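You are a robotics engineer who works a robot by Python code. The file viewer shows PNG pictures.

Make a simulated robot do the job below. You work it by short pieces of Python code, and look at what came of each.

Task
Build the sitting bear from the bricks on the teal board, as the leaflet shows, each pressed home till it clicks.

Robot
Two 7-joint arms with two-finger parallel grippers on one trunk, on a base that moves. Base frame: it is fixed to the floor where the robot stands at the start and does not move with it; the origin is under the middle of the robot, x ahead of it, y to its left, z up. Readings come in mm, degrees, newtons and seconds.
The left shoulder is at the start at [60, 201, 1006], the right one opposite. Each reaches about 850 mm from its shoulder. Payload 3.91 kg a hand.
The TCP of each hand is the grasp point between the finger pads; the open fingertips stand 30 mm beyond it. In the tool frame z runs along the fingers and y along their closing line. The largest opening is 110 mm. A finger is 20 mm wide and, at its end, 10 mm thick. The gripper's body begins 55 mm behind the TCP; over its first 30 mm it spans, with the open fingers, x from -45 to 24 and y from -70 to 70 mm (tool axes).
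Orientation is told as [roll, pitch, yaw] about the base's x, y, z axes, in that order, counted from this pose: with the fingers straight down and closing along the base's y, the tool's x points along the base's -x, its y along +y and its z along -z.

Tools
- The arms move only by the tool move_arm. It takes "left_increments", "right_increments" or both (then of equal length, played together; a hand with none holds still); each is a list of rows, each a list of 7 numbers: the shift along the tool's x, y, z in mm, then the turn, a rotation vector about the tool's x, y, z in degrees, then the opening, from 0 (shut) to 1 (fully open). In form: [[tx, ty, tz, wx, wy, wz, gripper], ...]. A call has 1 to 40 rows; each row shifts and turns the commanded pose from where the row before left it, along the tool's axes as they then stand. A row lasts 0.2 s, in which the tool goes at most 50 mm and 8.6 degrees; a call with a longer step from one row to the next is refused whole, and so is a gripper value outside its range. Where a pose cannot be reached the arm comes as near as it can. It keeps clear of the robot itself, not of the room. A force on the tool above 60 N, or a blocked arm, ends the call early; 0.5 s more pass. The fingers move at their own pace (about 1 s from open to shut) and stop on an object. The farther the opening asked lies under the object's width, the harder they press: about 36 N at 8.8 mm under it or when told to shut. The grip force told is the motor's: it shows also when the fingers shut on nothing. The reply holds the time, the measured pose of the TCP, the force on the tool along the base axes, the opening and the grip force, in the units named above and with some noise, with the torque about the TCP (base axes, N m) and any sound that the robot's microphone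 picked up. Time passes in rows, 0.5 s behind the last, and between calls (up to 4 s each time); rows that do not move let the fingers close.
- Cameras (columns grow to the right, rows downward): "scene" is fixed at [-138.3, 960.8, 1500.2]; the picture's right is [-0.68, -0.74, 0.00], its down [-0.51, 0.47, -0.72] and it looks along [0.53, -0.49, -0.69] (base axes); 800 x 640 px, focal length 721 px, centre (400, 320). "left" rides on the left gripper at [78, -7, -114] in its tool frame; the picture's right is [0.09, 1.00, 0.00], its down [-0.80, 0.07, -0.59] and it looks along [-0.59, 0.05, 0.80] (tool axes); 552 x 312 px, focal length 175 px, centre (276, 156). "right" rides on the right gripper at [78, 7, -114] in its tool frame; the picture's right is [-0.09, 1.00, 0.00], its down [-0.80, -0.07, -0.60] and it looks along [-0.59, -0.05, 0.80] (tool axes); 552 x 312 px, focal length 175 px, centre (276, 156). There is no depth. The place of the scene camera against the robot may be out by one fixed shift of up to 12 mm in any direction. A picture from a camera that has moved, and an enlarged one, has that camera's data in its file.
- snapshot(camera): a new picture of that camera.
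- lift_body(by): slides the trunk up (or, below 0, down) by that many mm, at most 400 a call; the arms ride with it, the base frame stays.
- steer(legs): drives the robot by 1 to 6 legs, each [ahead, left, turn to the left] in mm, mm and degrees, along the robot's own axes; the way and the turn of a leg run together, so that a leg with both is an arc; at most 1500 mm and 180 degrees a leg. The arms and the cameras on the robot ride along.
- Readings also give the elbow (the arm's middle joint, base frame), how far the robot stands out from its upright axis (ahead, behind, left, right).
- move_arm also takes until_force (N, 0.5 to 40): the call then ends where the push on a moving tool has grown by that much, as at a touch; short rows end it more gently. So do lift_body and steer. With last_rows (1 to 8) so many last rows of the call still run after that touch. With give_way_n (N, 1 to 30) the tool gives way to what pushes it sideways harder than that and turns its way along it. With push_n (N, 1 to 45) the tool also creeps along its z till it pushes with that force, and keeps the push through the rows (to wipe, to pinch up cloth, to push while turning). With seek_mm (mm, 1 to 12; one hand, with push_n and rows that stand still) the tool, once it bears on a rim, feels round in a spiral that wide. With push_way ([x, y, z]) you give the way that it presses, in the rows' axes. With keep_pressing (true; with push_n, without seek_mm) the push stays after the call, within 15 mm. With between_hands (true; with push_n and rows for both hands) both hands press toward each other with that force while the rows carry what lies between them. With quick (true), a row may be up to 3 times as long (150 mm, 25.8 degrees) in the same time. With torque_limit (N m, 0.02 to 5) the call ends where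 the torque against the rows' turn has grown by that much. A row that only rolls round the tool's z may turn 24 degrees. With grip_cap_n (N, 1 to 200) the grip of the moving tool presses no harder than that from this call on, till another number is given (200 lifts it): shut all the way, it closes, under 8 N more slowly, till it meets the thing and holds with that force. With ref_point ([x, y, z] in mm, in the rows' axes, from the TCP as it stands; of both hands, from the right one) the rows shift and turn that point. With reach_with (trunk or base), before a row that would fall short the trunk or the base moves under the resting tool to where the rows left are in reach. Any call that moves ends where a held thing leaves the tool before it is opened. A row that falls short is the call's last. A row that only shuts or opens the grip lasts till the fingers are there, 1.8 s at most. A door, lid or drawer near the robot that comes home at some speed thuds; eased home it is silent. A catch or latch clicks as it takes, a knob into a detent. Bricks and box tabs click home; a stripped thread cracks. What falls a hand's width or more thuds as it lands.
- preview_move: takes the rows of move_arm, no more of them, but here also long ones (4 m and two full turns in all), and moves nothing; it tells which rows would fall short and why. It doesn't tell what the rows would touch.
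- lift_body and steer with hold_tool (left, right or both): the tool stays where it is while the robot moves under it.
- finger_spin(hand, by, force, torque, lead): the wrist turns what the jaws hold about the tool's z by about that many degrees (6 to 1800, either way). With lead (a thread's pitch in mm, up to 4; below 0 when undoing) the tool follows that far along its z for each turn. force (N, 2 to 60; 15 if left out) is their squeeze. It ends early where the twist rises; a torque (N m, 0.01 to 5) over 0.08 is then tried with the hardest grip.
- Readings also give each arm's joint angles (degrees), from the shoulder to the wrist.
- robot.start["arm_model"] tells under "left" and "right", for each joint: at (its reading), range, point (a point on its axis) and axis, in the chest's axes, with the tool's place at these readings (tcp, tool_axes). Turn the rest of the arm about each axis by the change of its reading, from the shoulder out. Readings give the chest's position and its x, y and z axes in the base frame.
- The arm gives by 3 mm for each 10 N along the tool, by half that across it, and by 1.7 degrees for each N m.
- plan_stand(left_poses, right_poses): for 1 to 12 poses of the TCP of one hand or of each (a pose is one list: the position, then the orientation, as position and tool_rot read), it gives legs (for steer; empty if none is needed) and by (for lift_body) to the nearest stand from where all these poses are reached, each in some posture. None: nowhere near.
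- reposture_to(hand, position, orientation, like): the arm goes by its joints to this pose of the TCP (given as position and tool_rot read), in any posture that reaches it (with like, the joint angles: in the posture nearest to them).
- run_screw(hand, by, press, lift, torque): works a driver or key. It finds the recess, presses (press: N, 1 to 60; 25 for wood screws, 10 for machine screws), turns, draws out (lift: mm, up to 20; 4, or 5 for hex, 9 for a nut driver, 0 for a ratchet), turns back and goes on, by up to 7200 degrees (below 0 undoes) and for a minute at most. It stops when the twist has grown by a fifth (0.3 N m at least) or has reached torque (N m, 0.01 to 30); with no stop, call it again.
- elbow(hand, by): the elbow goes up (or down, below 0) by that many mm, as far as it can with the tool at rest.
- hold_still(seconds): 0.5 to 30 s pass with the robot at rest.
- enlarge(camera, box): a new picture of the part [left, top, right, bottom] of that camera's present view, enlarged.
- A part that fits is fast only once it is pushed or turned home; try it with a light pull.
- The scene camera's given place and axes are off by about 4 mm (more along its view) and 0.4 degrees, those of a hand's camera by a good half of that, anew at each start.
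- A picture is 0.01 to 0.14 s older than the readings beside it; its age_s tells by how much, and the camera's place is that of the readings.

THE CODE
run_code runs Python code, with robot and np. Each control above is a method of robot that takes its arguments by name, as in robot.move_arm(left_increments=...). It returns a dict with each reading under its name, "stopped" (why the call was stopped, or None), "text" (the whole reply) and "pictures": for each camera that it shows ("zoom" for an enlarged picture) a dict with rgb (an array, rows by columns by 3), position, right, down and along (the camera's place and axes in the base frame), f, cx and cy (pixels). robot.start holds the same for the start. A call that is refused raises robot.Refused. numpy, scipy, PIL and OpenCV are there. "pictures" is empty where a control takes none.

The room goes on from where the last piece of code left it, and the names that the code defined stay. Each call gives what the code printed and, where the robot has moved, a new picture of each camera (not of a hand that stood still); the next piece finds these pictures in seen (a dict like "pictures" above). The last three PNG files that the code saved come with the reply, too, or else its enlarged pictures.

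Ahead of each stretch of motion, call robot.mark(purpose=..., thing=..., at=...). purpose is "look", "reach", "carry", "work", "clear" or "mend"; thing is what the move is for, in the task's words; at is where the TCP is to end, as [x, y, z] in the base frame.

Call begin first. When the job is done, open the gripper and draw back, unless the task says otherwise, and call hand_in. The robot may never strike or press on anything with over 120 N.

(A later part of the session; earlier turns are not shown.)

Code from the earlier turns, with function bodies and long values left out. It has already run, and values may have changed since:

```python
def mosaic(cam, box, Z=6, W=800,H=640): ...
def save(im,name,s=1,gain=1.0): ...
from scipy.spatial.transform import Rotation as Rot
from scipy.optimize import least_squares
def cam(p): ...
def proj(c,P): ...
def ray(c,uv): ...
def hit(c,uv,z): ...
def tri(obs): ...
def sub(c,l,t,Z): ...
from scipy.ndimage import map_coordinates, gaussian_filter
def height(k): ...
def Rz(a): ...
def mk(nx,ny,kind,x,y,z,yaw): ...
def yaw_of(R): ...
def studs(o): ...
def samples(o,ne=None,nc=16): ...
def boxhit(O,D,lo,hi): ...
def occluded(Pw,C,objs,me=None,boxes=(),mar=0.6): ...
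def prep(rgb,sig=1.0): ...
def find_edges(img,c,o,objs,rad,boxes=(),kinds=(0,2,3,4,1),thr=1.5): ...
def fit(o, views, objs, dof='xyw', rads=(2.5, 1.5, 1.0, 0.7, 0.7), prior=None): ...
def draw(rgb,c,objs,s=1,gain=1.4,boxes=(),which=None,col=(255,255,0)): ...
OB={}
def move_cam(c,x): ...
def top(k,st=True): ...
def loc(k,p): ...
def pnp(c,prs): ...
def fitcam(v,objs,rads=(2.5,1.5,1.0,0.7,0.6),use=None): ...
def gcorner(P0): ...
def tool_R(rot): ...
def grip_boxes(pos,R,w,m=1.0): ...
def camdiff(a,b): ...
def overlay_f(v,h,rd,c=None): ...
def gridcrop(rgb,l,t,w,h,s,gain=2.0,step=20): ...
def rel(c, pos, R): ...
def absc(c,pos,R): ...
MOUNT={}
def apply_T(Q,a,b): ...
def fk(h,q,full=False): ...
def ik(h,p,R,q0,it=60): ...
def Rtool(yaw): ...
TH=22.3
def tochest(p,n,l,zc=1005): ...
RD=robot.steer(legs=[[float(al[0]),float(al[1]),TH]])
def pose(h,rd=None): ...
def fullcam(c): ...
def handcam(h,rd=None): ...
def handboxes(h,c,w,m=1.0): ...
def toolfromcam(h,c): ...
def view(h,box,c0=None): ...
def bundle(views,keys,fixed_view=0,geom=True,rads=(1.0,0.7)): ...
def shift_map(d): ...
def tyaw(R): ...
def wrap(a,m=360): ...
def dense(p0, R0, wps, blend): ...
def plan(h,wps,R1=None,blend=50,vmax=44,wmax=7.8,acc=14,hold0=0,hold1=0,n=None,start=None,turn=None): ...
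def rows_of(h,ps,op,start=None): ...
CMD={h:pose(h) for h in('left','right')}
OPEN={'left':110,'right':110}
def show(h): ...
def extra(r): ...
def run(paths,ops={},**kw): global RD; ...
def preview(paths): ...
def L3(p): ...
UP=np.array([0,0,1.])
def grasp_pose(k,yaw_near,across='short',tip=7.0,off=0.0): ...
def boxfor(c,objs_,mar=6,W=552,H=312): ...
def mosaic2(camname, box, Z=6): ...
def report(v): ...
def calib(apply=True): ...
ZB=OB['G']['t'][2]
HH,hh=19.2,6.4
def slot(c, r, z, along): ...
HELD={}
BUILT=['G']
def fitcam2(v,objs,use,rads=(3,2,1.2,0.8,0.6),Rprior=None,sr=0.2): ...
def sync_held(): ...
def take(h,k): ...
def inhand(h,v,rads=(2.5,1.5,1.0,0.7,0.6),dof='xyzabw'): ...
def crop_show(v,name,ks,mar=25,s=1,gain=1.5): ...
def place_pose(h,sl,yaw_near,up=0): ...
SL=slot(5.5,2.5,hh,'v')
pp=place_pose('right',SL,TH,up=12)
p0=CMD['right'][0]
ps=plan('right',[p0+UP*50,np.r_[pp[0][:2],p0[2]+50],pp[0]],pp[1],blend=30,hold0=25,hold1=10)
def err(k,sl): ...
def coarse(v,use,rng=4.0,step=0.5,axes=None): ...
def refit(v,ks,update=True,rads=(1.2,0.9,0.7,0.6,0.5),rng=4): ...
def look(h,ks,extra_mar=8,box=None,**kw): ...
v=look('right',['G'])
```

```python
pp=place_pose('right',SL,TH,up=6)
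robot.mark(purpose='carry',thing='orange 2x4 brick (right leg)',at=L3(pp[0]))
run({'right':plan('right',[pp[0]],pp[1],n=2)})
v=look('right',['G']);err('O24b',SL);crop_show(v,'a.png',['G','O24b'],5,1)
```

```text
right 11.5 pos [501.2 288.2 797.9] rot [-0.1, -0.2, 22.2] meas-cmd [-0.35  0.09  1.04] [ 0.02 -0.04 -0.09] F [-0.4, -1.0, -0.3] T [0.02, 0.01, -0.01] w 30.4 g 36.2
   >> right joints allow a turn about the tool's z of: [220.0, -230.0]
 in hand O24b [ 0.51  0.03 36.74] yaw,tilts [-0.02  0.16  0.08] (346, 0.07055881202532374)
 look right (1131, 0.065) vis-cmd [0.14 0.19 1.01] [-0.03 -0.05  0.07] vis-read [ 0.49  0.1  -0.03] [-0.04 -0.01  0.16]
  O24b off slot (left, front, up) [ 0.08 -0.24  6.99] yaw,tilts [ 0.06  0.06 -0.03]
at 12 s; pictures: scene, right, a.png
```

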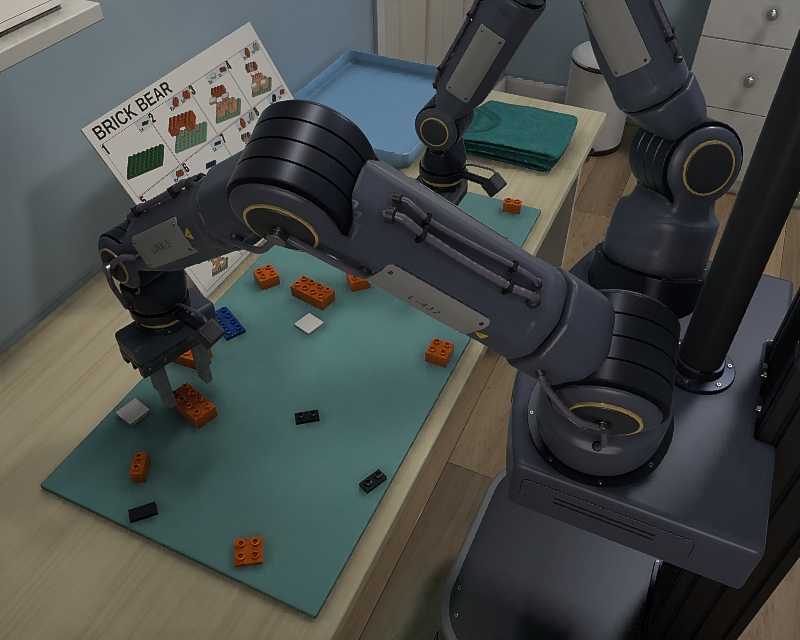

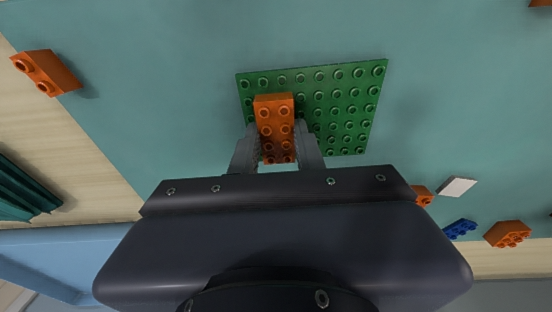

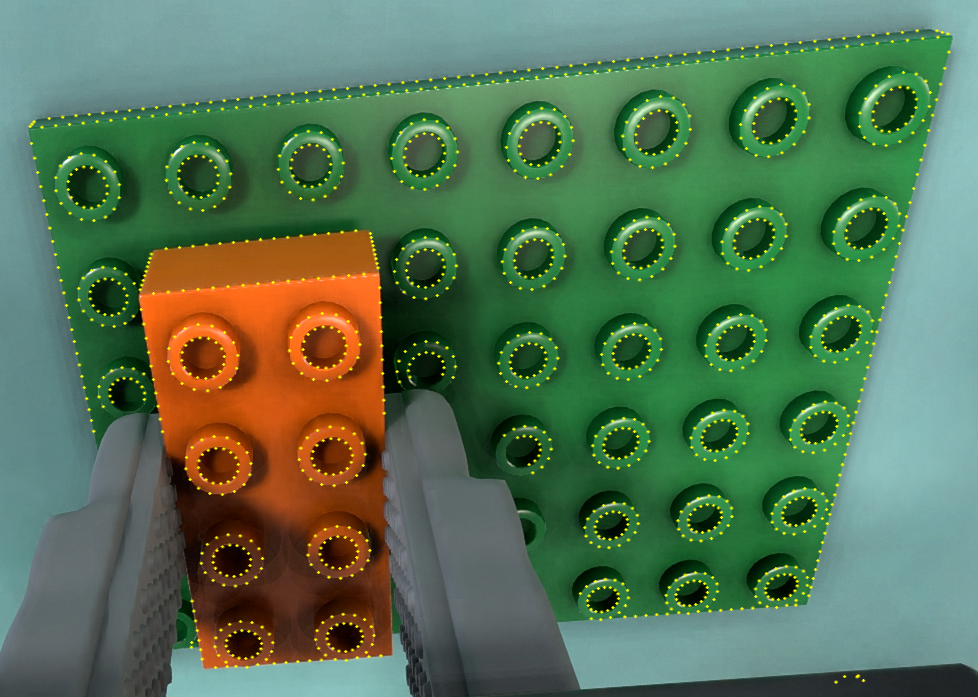

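```python
pp=place_pose('right',SL,TH,up=0)
robot.mark(purpose='work',thing='press the orange 2x4 brick home',at=L3(pp[0]))
ps=[(pp[0]+UP*z,pp[1]) for z in (4.5,2.5,0.5,-1.5,-3.5,-5.5,-7.5)]
run({'right':ps},until_force=25)
CMD['right']=pose('right')
v=look('right',['G'],update=False);err('O24b',SL);crop_show(v,'a.png',['G','O24b'],5,1)
```

```text
right 13.5 pos [503.2 289.8 791.5] rot [-0.2, 0.0, 22.5] meas-cmd [1.66 1.69 8.12] [-0.17  0.1   0.21] F [1.1, 0.8, 2.7] T [-0.12, 0.07, 0.03] w 30.4 g 35.8
STOPPED stopped in row 7 (right hand): the force on the tool changed by as much as was asked; the commanded pose now lies on the row's line, as far along as the tool got
   >> right joints allow a turn about the tool's z of: [220.0, -230.0] | heard: click | stopped in row 7 (right hand): the force on the tool changed by as much as was asked; the commanded pose now lies on the row's line, as far along as the tool got
 in hand O24b [ 0.44 -0.01 36.76] yaw,tilts [-0.04  0.07  0.01] (346, 0.07948993672531622)
 look right (1122, 0.062) vis-cmd [-1.93 -1.58 -0.14] [-0.04 -0.04 -0.21] vis-read [-1.93 -1.58 -0.14] [-0.04 -0.04 -0.21]
  O24b off slot (left, front, up) [0.06 0.23 0.47] yaw,tilts [-0.02  0.24  0.05]
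at 14 s; pictures: scene, right, a.png
```

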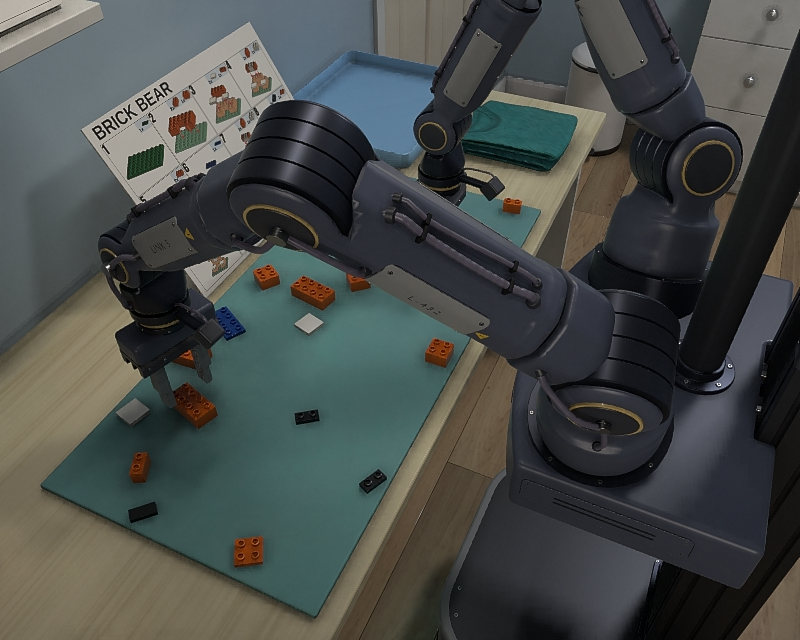

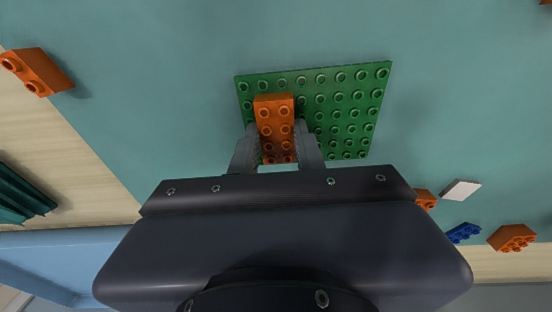

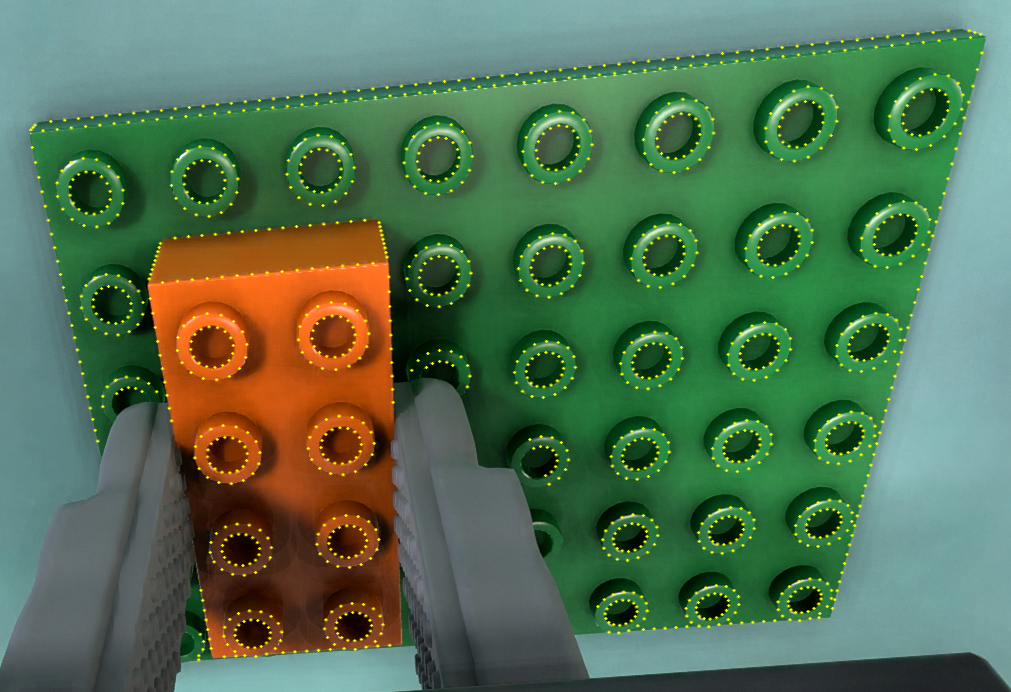

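```python
print(RD['text'])
v=view('right',[0,20,552,185],fullcam(absc(MOUNT['right'],*CMD['right'])))
refit(v,['O12c','WT1','O22b'],update=False)
g=OB['G'];t0_,y0_=g['t'].copy(),yaw_of(g['R']);gg=dict(g)
d=coarse(v,[g]);gg['t']=g['t']+d;OB['G']=gg
print(fit(gg,[v],list(OB.values()),dof='xyw',rads=(1.2,.8,.6)),gg['t']-t0_,yaw_of(gg['R'])-y0_)
OB['G']=g
save(draw(v['rgb'],v['c'],list(OB.values()),boxes=v['boxes']),'a.png',0.5)
```

```text
time_s: 13.5
left_position: [497.9, 753.4, 816.7]
left_tool_rot: [0.0, 0.2, 5.4]
left_wrist_force: [-0.9, -0.1, 0.1]
left_wrist_torque: [0.02, 0.02, 0.02]
left_width: 45.9
left_gripper_force: 0.0
left_joint angles: [7.9, 48.5, 3.2, 78.2, -27.7, 54.6, -6.6]
left_elbow: [247.0, 700.5, 1204.7]
right_position: [503.2, 289.8, 791.5]
right_tool_rot: [-0.2, 0.0, 22.5]
right_wrist_force: [1.1, 0.8, 2.7]
right_wrist_torque: [-0.12, 0.07, 0.03]
right_width: 30.4
right_gripper_force: 35.8
right_joint angles: [-33.4, 43.4, -34.6, 119.6, 6.7, 24.7, 0.3]
right_elbow: [378.9, 237.7, 1279.2]
right joints allow a turn about the tool's z of: [220.0, -230.0]
trunk travel left (down, up): [-450.0, 140.0]
robot x, y, heading: [82.5, 291.5, 22.7]
stands out: [611.0, 287.0, 378.0, 297.0]
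chest position: [82.5, 295.9, 1005.8]
chest axes: [[0.9233, 0.3841, -0.0022], [-0.3841, 0.9233, -0.0005], [0.0019, 0.0013, 1.0]]
heard: click
stopped in row 7 (right hand): the force on the tool changed by as much as was asked; the commanded pose now lies on the row's line, as far along as the tool got
 in hand O24b [ 0.44 -0.02 36.77] yaw,tilts [-0.05  0.07 -0.02] (346, 0.08425597854071461)
 look right (180, 0.05) vis-cmd [-0.41 -0.64 -0.17] [ 0.07 -0.02  0.02] vis-read [-0.41 -0.64 -0.17] [ 0.07 -0.02  0.02]
(1126, 0.08330931137300185) [1.39570734 1.00602731 0.        ] 0.20287895303306414
at 14 s; pictures: a.png
```

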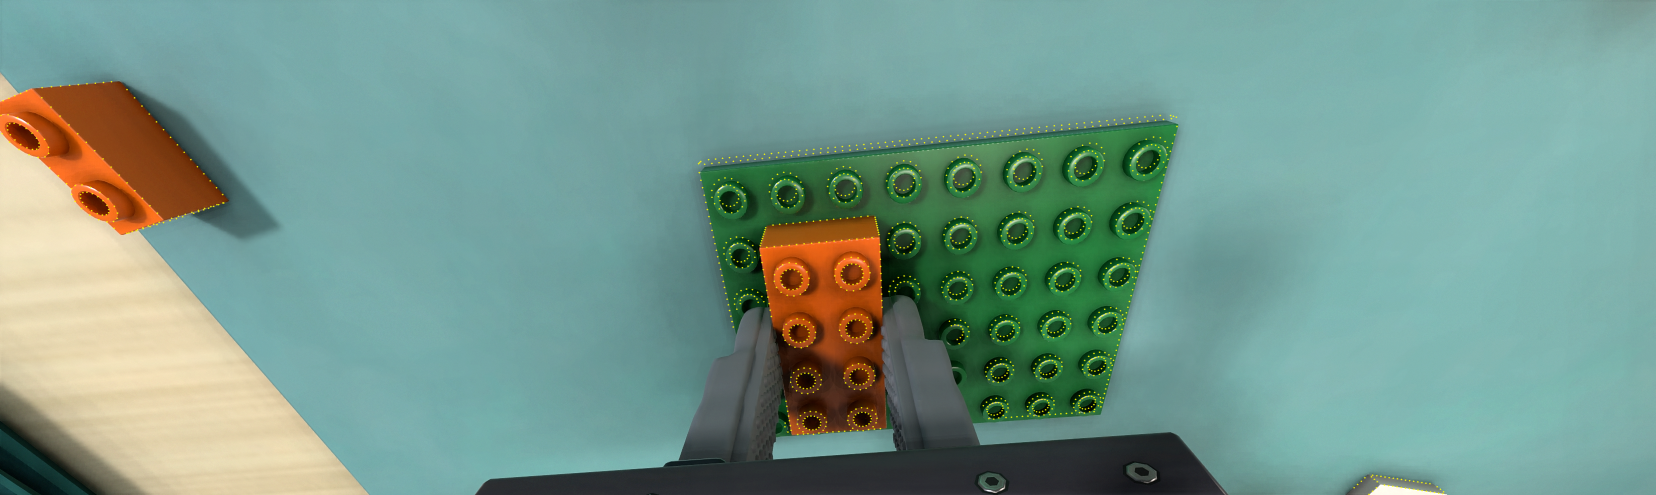

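```python
SLOT={}
def sync_built():
    for k,s in SLOT.items():
        t,R=slot(*s);OB[k]['t']=t;OB[k]['R']=R
def set_plate(t,yaw):
    OB['G']['t']=np.array([t[0],t[1],ZB]);OB['G']['R']=Rz(yaw);sync_built()
set_plate(gg['t'],yaw_of(gg['R']));CMD['right']=toolfromcam('right',v['c'])
def finger_pts(w):
    P=[]
    for sy in(-1,1):
        for z0,z1,th,hx in((8,30,10,10),(-55,8,16,11)):
            X,Y,Z=np.meshgrid(np.linspace(-hx,hx,9),np.linspace(0,th,5),np.linspace(z0,z1,9))
            P.append(np.c_[X.ravel(),sy*(w/2+Y.ravel()),Z.ravel()])
    return np.vstack(P)
def dist_obj(Pw,o):
    q=(Pw-o['t'])@o['R'];h=height(o['kind'])+.3;hs=np.array([o['nx']*8,o['ny']*8,h/2])
    e=np.abs(q-[0,0,h/2])-hs;d=np.linalg.norm(np.maximum(e,0),axis=1)+np.minimum(e.max(1),0)
    for c in studs(o):
        e=np.c_[np.linalg.norm(q[:,:2]-c,axis=1)-4.8,np.abs(q[:,2]-h-2.1)-2.1]
        d=np.minimum(d,np.linalg.norm(np.maximum(e,0),axis=1)+np.minimum(e.max(1),0))
    return d.min()
def clearance(ps,w,skip=(),held=None):
    F=finger_pts(w);best=(1e9,None,None)
    if held is not None:
        k,tr,Rr=held;F=np.vstack([F,samples(OB[k])[0]@Rr.T+tr]);skip=tuple(skip)+(k,)
    for i,(p,R) in enumerate(ps):
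        Pw=F@R.T+p
        for k,o in OB.items():
            if k in skip or np.linalg.norm(o['t'][:2]-p[:2])>150: continue
            d=dist_obj(Pw,o)
            if d<best[0]: best=(round(float(d),1),k,i)
    return best
def top_z(): return max([OB[k]['t'][2]+height(OB[k]['kind'])+5 for k in BUILT])
def release(h,s,w):
    k=HELD.pop(h)[0];SLOT[k]=s;BUILT.append(k);sync_built()
    robot.mark(purpose='clear',thing=NAME[k],at=L3(CMD[h][0]))
    run({h:[CMD[h]]},{h:w})
NAME={k:{'O24':'orange 2x4 brick','O23':'orange 2x3 brick','O22':'orange 2x2 brick','O12':'orange 1x2 brick','W23':'white 2x3 brick','W22':'white 2x2 brick','BLU':'blue 2x4 plate','WT1':'white 2x2 tile','WT2':'white 2x2 tile','KP1':'black 1x2 plate','KP2':'black 1x2 plate','KT':'black 1x2 tile','OP':'orange 2x2 plate','G':'green base plate'}[k[:3]] for k in OB}
GR={}
def reach_path(h,k,yawrel,across='short',tip=7.0,off=0.0,w=46,hov=None,rise=None):
    g=grasp_pose(k,TH+yawrel,across,tip,off);GR[h]=(k,tyaw(g[1]),across,tip,off,w)
    hov=hov or (height(OB[k]['kind'])+4.3+8-tip)
    p0=CMD[h][0];z=max(top_z()+30+22,ZB+23+30+25,p0[2]+(rise or 0));z2=max(g[0][2]+hov+25,ZB+23+30+25)
    wp=[np.r_[p0[:2],z+8]]
    e=g[0]+UP*hov;dxy=np.linalg.norm(e[:2]-p0[:2])
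    if z>z2+15 and dxy>160: wp.append(np.r_[p0[:2]+(e[:2]-p0[:2])*90/dxy,z+8]);wp.append(np.r_[e[:2],z2+10])
    else: wp.append(np.r_[e[:2],z])
    ps=plan(h,wp+[e],g[1],blend=28,hold0=max(z-p0[2]-14,5),hold1=12,turn=wrap(tyaw(g[1])-TH)-wrap(tyaw(CMD[h][1])-TH))
    print(k,'yawrel',round(tyaw(g[1])-TH,1),'rows',len(ps),'path clear',clearance(ps,max(w,OPEN[h])),'grasp clear',clearance([g],w,(k,)))
    return ps
def reach(h,ps,wait=0):
    k,w=GR[h][0],GR[h][5]
    robot.mark(purpose='reach',thing=NAME[k],at=L3(ps[-1][0]))
    run({h:ps},{h:[OPEN[h]]*wait+[w]*(len(ps)-wait)})
def grasp(h,others=(),dolook=True):
    k,y,across,tip,off,w=GR[h]
    if dolook:
        v=look(h,[k]+list(others),rng=5);crop_show(v,'a.png',[k],10)
    g=grasp_pose(k,y,across,tip,off)
    robot.mark(purpose='reach',thing=NAME[k],at=L3(g[0]))
    ps=plan(h,[g[0]],g[1],hold1=10)
    wd=16*(OB[k]['ny'] if across=='short' else OB[k]['nx'])
    run({h:ps+[ps[-1]]},{h:[w]*len(ps)+[max(wd-12,0)]});take(h,k)
release('right',(5.5,2.5,hh,'v'),44)
ps=reach_path('right','O24a',-48);preview({'right':ps})
```

```text
right 14.5 pos [502.9 289.5 791. ] rot [-0.3, 0.0, 22.4] meas-cmd [ 0.11  0.34 -0.33] [-0.17 -0.02 -0.12] F [-0.3, -0.4, 0.3] T [-0.02, 0.01, -0.02] w 44.3 g 0.1
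   >> right joints allow a turn about the tool's z of: [220.0, -230.0]
O24a yawrel -48.0 rows 11 path clear (6.9, 'O24b', 0) grasp clear (25.1, 'W23', 0)
every row is in reach
at 15 s; pictures: scene, right
```

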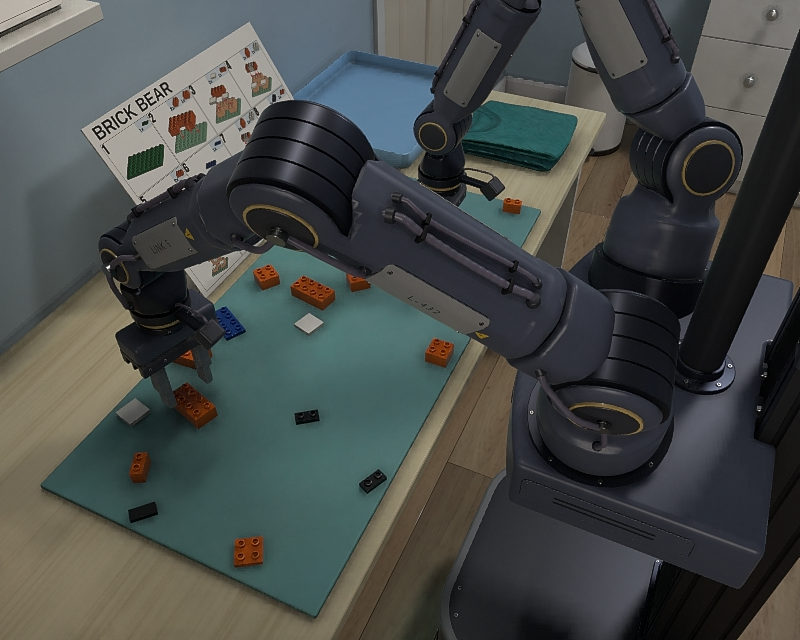

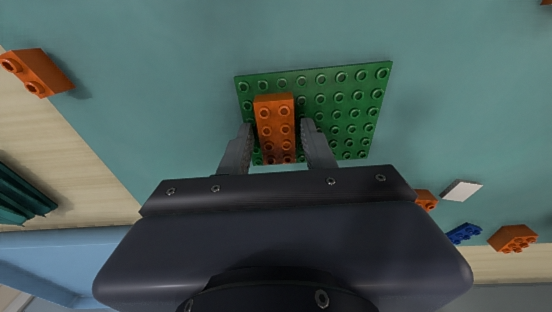

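```python
reach('right',ps)
GR['left']=('O24d',TH-17,'short',7.0,0.0,46)
grasp('left',['O12d','KT','BLUE'])
def carry_path(h,s,yawrel,up=9,lift=None):
    sync_held();sl=slot(*s);pp=place_pose(h,sl,TH+yawrel,up=up);k=HELD[h][0]
    p0=CMD[h][0];dz=HELD[h][1][2]
    z=max(top_z()+dz+14,pp[0][2]+18);z0=max(ZB+23+dz+22,p0[2]+35);z=max(z,z0)
    e=pp[0];dxy=np.linalg.norm(e[:2]-p0[:2])
    wp=[np.r_[p0[:2],z0+6]]
    if z>z0+15:
        if dxy>170: wp.append(np.r_[e[:2]+(p0[:2]-e[:2])*95/dxy,z+5])
        else: wp=[np.r_[p0[:2],z+5]]
    wp+=[np.r_[e[:2],z+5],e]
    ps=plan(h,wp,pp[1],blend=28,hold0=26,hold1=14,turn=wrap(tyaw(pp[1])-TH)-wrap(tyaw(CMD[h][1])-TH))
    w=RD[h+'_width'];home=place_pose(h,sl,TH+yawrel)
    print(k,'yawrel',round(tyaw(pp[1])-TH,1),'rows',len(ps),'path clear',clearance(ps[:-1],w,held=HELD[h]),'fingers at home',clearance([home],w,(k,)),'open',clearance([home],w+10,(k,)))
    TGT[h]=(s,yawrel);return ps
TGT={}
def carry(h,ps):
    robot.mark(purpose='carry',thing=NAME[HELD[h][0]],at=L3(ps[-1][0]));run({h:ps})
def align(h,show=True,**kw):
    v=look(h,BUILT,**kw);e=err(HELD[h][0],slot(*TGT[h][0]))
    if show: crop_show(v,'a.png',BUILT+[HELD[h][0]],5,1)
    return v,e
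ps=carry_path('left',(1.5,2.5,hh,'v'),0);preview({'left':ps})
```

```text
right 17.1 pos [784.3 225.8 806.9] rot [0.4, 0.1, -26.0] meas-cmd [-1.07  0.39 -1.7 ] [ 0.4  -0.08 -0.26] F [-0.3, 0.0, 0.0] T [0.02, 0.0, 0.0] w 46.3 g 0.1
   >> right joints allow a turn about the tool's z of: [160.0, -220.0]
 look left (759, 0.059) vis-cmd [ 0.04 -0.01 -0.66] [-0.07  0.08 -0.  ] vis-read [ 0.16  0.48 -1.03] [0.07 0.16 0.  ]
left 19.2 pos [498.1 755.2 784.9] rot [-0.1, -0.3, 5.0] meas-cmd [1.73 0.81 0.16] [-0.07 -0.31 -0.04] F [-0.3, -0.2, 0.6] T [-0.02, -0.03, 0.0] w 30.3 g 36.1
   >> left joints allow a turn about the tool's z of: [180.0, -230.0]
O24d yawrel 0.2 rows 14 path clear (12.9, 'G', 12) fingers at home (3.1, 'G', 0) open (3.1, 'G', 0)
every row is in reach
at 19 s; pictures: scene, right, left, a.png
```

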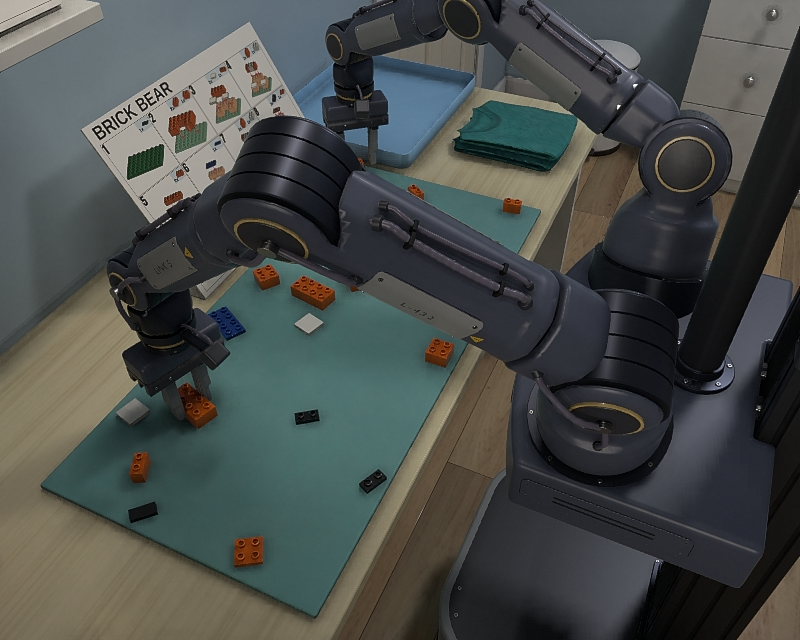

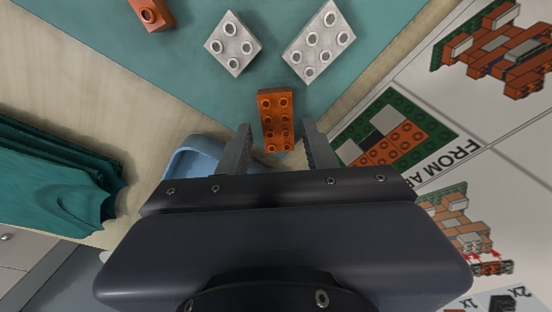

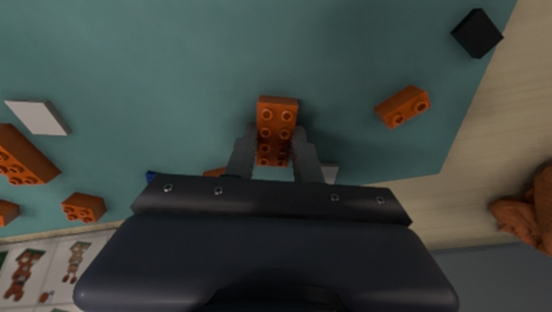

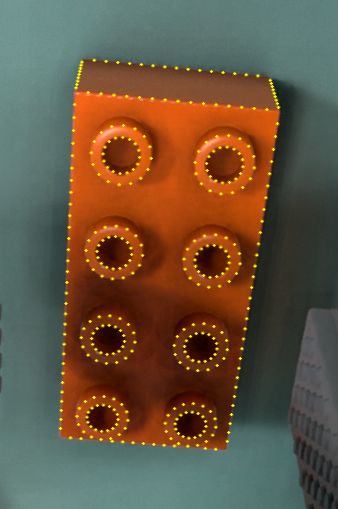

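```python
carry('left',ps)
v,e=align('left',rng=5)
```

```text
left 22.5 pos [478.4 347.9 801.9] rot [-0.1, -0.2, 22.3] meas-cmd [ 0.2  -0.21  1.76] [-0.02 -0.22 -0.18] F [-0.5, -0.8, 1.0] T [-0.01, 0.0, -0.01] w 30.3 g 36.3
   >> left joints allow a turn about the tool's z of: [260.0, -170.0]
 in hand O24d [ 1.23  0.03 36.83] yaw,tilts [ 0.14  0.45 -0.11] (345, 0.060605006006352845)
 look left (1122, 0.063) vis-cmd [-0.08 -0.92  0.95] [ 0.2  -0.01  0.01] vis-read [-0.28 -0.71 -0.81] [0.22 0.21 0.18]
  O24d off slot (left, front, up) [-0.67  1.6  10.12] yaw,tilts [ 0.14 -0.07  0.37]
at 22 s; pictures: scene, left, a.png
```

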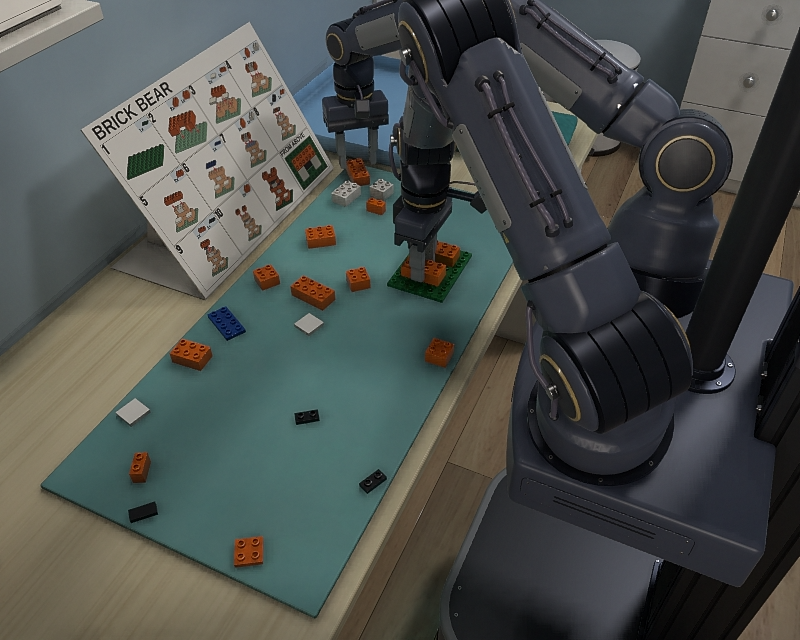

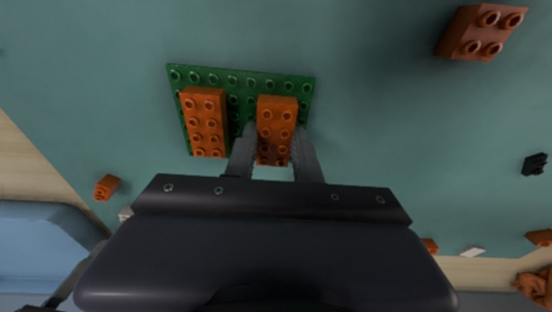

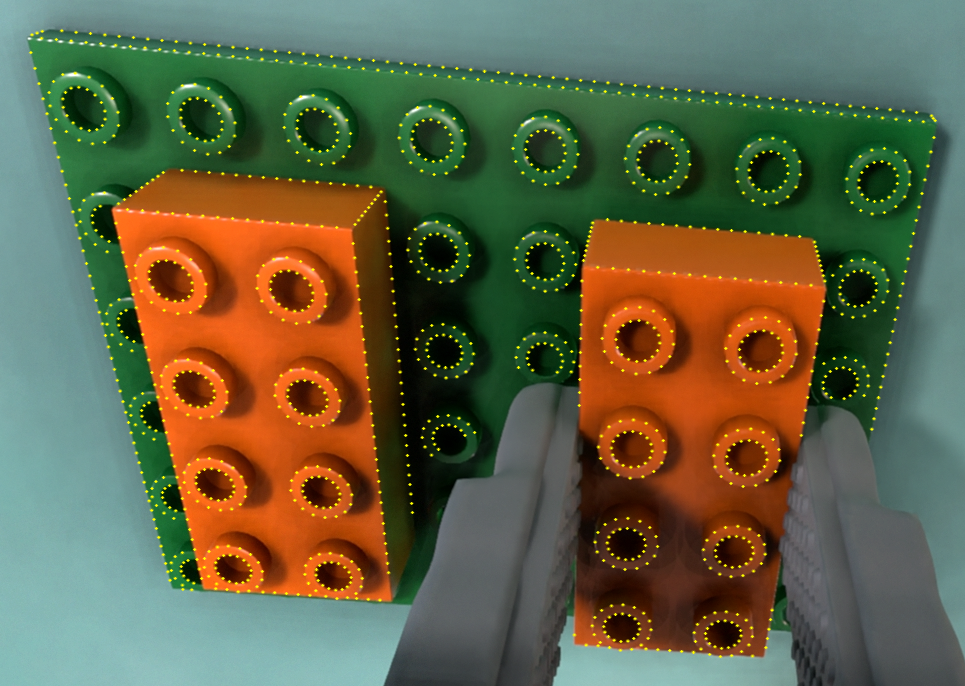

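```python
def press(h,F=25,zs=None,bias=(0,0),**kw):
    s,yr=TGT[h];pp=place_pose(h,slot(*s),TH+yr);g=OB['G']['R'];b=g@[bias[0],bias[1],0]
    z0=CMD[h][0][2]-pp[0][2]
    if zs is None: zs=[max(z0-2,7),6]+list(np.arange(4,-0.3*F-3,-2.))
    robot.mark(purpose='work',thing='press the '+NAME[HELD[h][0]]+' home',at=L3(pp[0]))
    run({h:[(pp[0]+b+UP*z,pp[1]) for z in zs]},until_force=F,**kw)
    CMD[h]=pose(h);return 'click' in RD['text']
def after(h,show=True,**kw):
    v=look(h,BUILT,update=False,**kw);e=err(HELD[h][0],slot(*TGT[h][0]))
    if show: crop_show(v,'a.png',BUILT+[HELD[h][0]],5,1)
    t,R=toolfromcam(h,v['c']);p,Rr=pose(h);dy=wrap(tyaw(Rr)-tyaw(R))*0.7;g=OB['G']
    set_plate(Rz(dy)@(g['t']-t)+p,yaw_of(g['R'])+dy);print('  plate',g['t'].round(1),round(yaw_of(g['R']),2))
    CMD[h]=(np.r_[p[:2],t[2]],Rz(dy)@R);sync_held()
    return v,e
print(press('left'));v,e=after('left')
```

```text
left 24.8 pos [481.2 349.4 795.8] rot [-0.1, -0.1, 22.2] meas-cmd [ 2.09  1.02 14.83] [-0.33  0.25 -0.14] F [0.6, 0.3, 2.7] T [-0.03, 0.04, 0.03] w 30.3 g 36.2
STOPPED stopped in row 9 (left hand): the force on the tool changed by as much as was asked; the commanded pose now lies on the row's line, as far along as the tool got
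   >> left joints allow a turn about the tool's z of: [260.0, -170.0] | stopped in row 9 (left hand): the force on the tool changed by as much as was asked; the commanded pose now lies on the row's line, as far along as the tool got
False
 in hand O24d [ 1.26  0.06 36.8 ] yaw,tilts [ 0.14  0.5  -0.04] (344, 0.052844152532130484)
 look left (1140, 0.065) vis-cmd [-0.34 -0.96 -0.04] [0.24 0.16 0.2 ] vis-read [-0.34 -0.96 -0.04] [0.24 0.16 0.2 ]
  O24d off slot (left, front, up) [-0.54 -1.35  4.82] yaw,tilts [ 0.06 -0.14  0.47]
  plate [490.7 319.5 747.7] 112.34
at 25 s; pictures: scene, left, a.png
```

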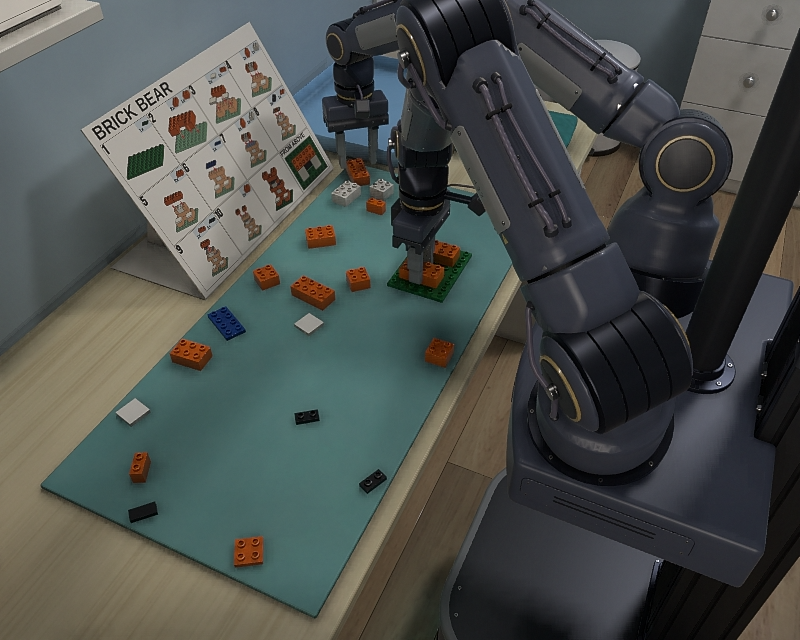

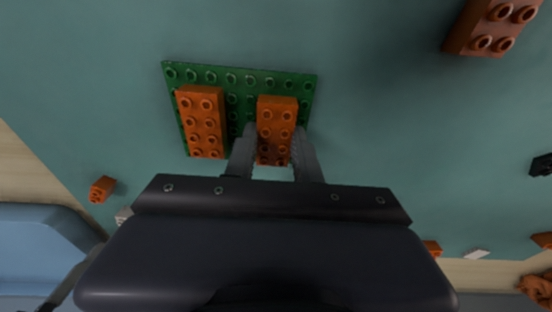

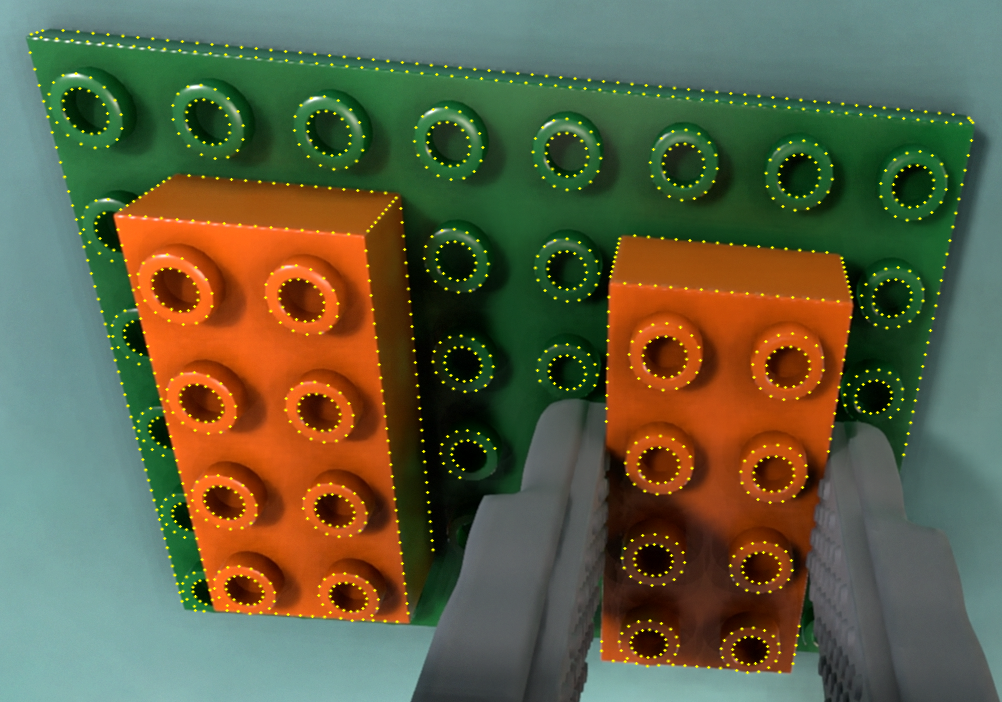

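```python
def nudge(h,up=6,purpose='carry',bias=(0,0),n=2):
    s,yr=TGT[h];pp=place_pose(h,slot(*s),TH+yr,up=up);p=pp[0]+OB['G']['R']@[bias[0],bias[1],0]
    robot.mark(purpose=purpose,thing=NAME[HELD[h][0]],at=L3(p))
    run({h:plan(h,[p],pp[1],n=n)})
nudge('left',up=6.3,purpose='mend')
v,e=align('left')
```

```text
left 25.5 pos [478.  349.3 797.3] rot [-0.3, -0.8, 22.4] meas-cmd [-1.43 -0.05  0.05] [-0.21 -0.4   0.2 ] F [-0.7, -0.3, -0.3] T [0.03, 0.0, 0.02] w 30.3 g 36.4
   >> left joints allow a turn about the tool's z of: [260.0, -170.0]
 in hand O24d [ 1.26  0.07 36.8 ] yaw,tilts [ 0.15  0.53 -0.03] (342, 0.05033798483832133)
 look left (1121, 0.063) vis-cmd [-0.69  0.45  0.21] [ 0.02 -0.22  0.08] vis-read [0.75 0.5  0.16] [ 0.22  0.18 -0.12]
  O24d off slot (left, front, up) [0.64 0.33 6.51] yaw,tilts [ 0.09  0.06 -0.19]
at 26 s; pictures: scene, a.png
```

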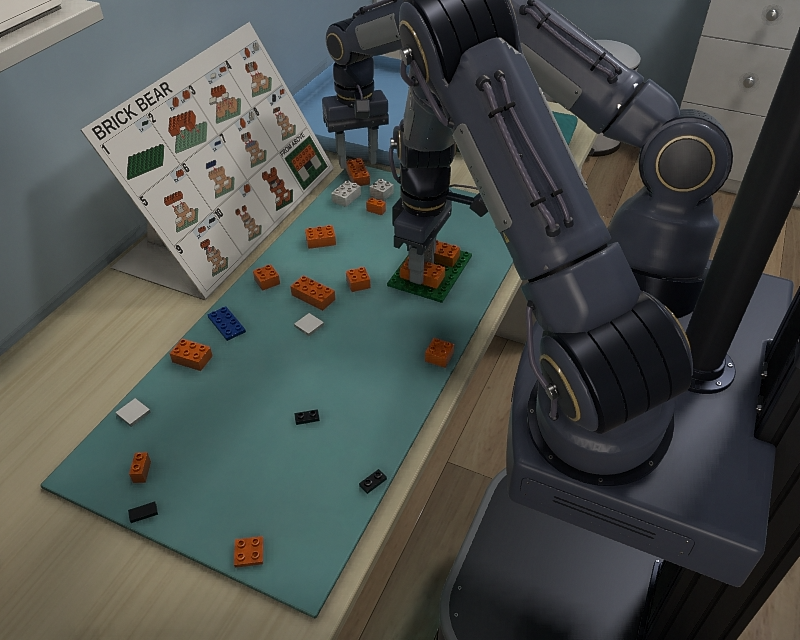

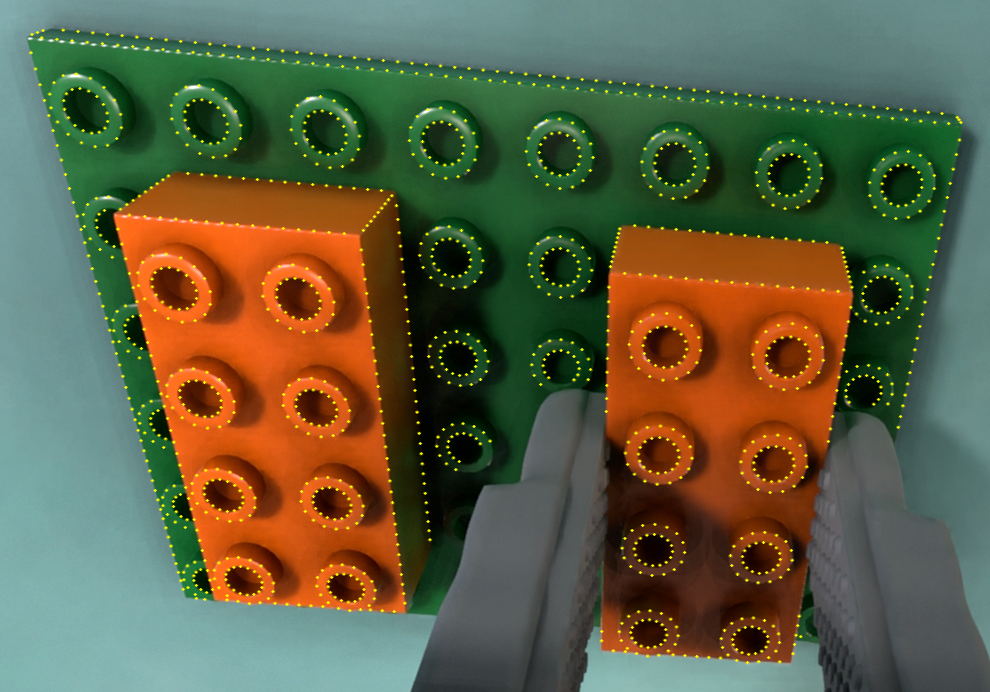

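```python
def seek(h,F=25,mm=2,n=2):
    s,yr=TGT[h];pp=place_pose(h,slot(*s),TH+yr)
    robot.mark(purpose='work',thing='press the '+NAME[HELD[h][0]]+' home',at=L3(pp[0]))
    run({h:[CMD[h]]*n},push_n=F,seek_mm=mm)
    CMD[h]=pose(h);return 'click' in RD['text']
print(seek('left'));v,e=after('left')
```

```text
left 42.5 pos [476.  350.  794.5] rot [-0.5, -1.1, 21.4] meas-cmd [-2.75  0.2  -2.96] [-0.3  -0.53 -0.88] F [-1.4, -1.3, 8.6] T [-0.06, -0.03, 0.06] w 30.3 g 35.6
   >> left joints allow a turn about the tool's z of: [260.0, -170.0] | the left tool went since the first touch: [-2.3, 0.4, -0.5]
False
 in hand O24d [ 1.25  0.07 36.81] yaw,tilts [ 0.11  0.55 -0.01] (343, 0.05248770062777974)
 look left (1106, 0.061) vis-cmd [ 2.58 -0.81 -0.1 ] [0.17 0.17 0.89] vis-read [ 2.58 -0.81 -0.1 ] [0.17 0.17 0.89]
  O24d off slot (left, front, up) [-0.03  0.53  3.45] yaw,tilts [ 0.06  0.29 -0.46]
  plate [487.8 320.2 747.7] 111.72
at 43 s; pictures: scene, left, a.png
```

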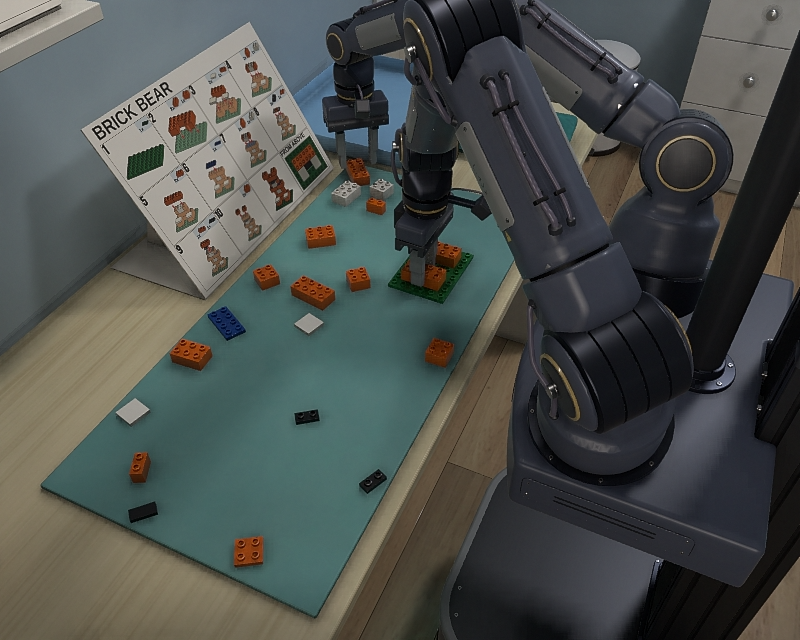

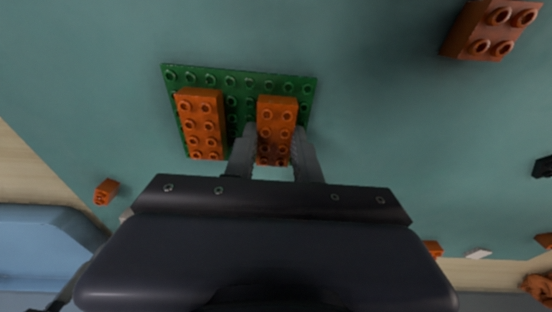

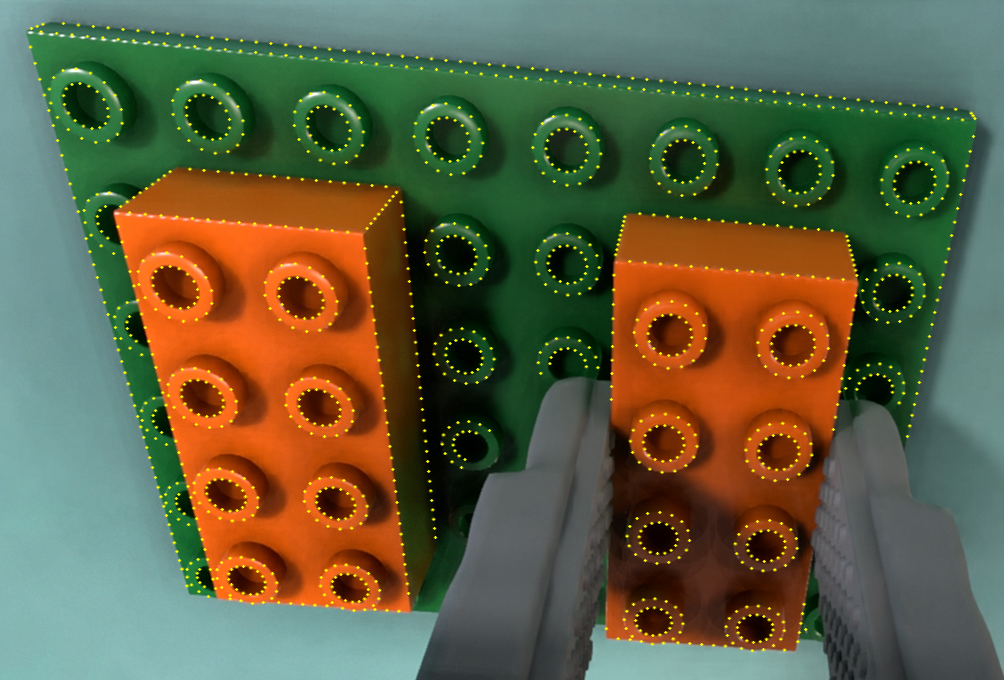

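```python
def push(h,F=25,depth=None,level=True,step=2.):
    s,yr=TGT[h];pp=place_pose(h,slot(*s),TH+yr);p,R=CMD[h]
    depth=depth or (p[2]-pp[0][2])+0.3*F+3
    robot.mark(purpose='work',thing='press the '+NAME[HELD[h][0]]+' home',at=L3(pp[0]))
    n=int(np.ceil(depth/step))
    run({h:[(p-UP*depth*(i+1)/n,pp[1] if level else R) for i in range(n)]},until_force=F)
    CMD[h]=pose(h);return 'click' in RD['text']
print(push('left',20));v,e=after('left')
```

```text
left 44.5 pos [477.2 350.9 792.4] rot [-0.3, -0.3, 21.6] meas-cmd [ 1.2   0.9  10.45] [-0.38  0.12 -0.01] F [0.3, -0.1, 0.6] T [0.01, 0.07, 0.0] w 30.3 g 35.7
STOPPED stopped in row 7 (left hand): the force on the tool changed by as much as was asked; the commanded pose now lies on the row's line, as far along as the tool got
   >> left joints allow a turn about the tool's z of: [260.0, -170.0] | heard: click | stopped in row 7 (left hand): the force on the tool changed by as much as was asked; the commanded pose now lies on the row's line, as far along as the tool got
True
 in hand O24d [ 1.24  0.08 36.79] yaw,tilts [0.09 0.52 0.01] (344, 0.05478422142124183)
 look left (1101, 0.063) vis-cmd [-0.64 -0.93 -0.76] [0.34 0.17 0.25] vis-read [-0.64 -0.93 -0.76] [0.34 0.17 0.25]
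  O24d off slot (left, front, up) [-0.02  0.48  0.7 ] yaw,tilts [ 0.22 -0.09  0.25]
  plate [488.4 321.1 747.7] 111.55
at 45 s; pictures: scene, a.png
```

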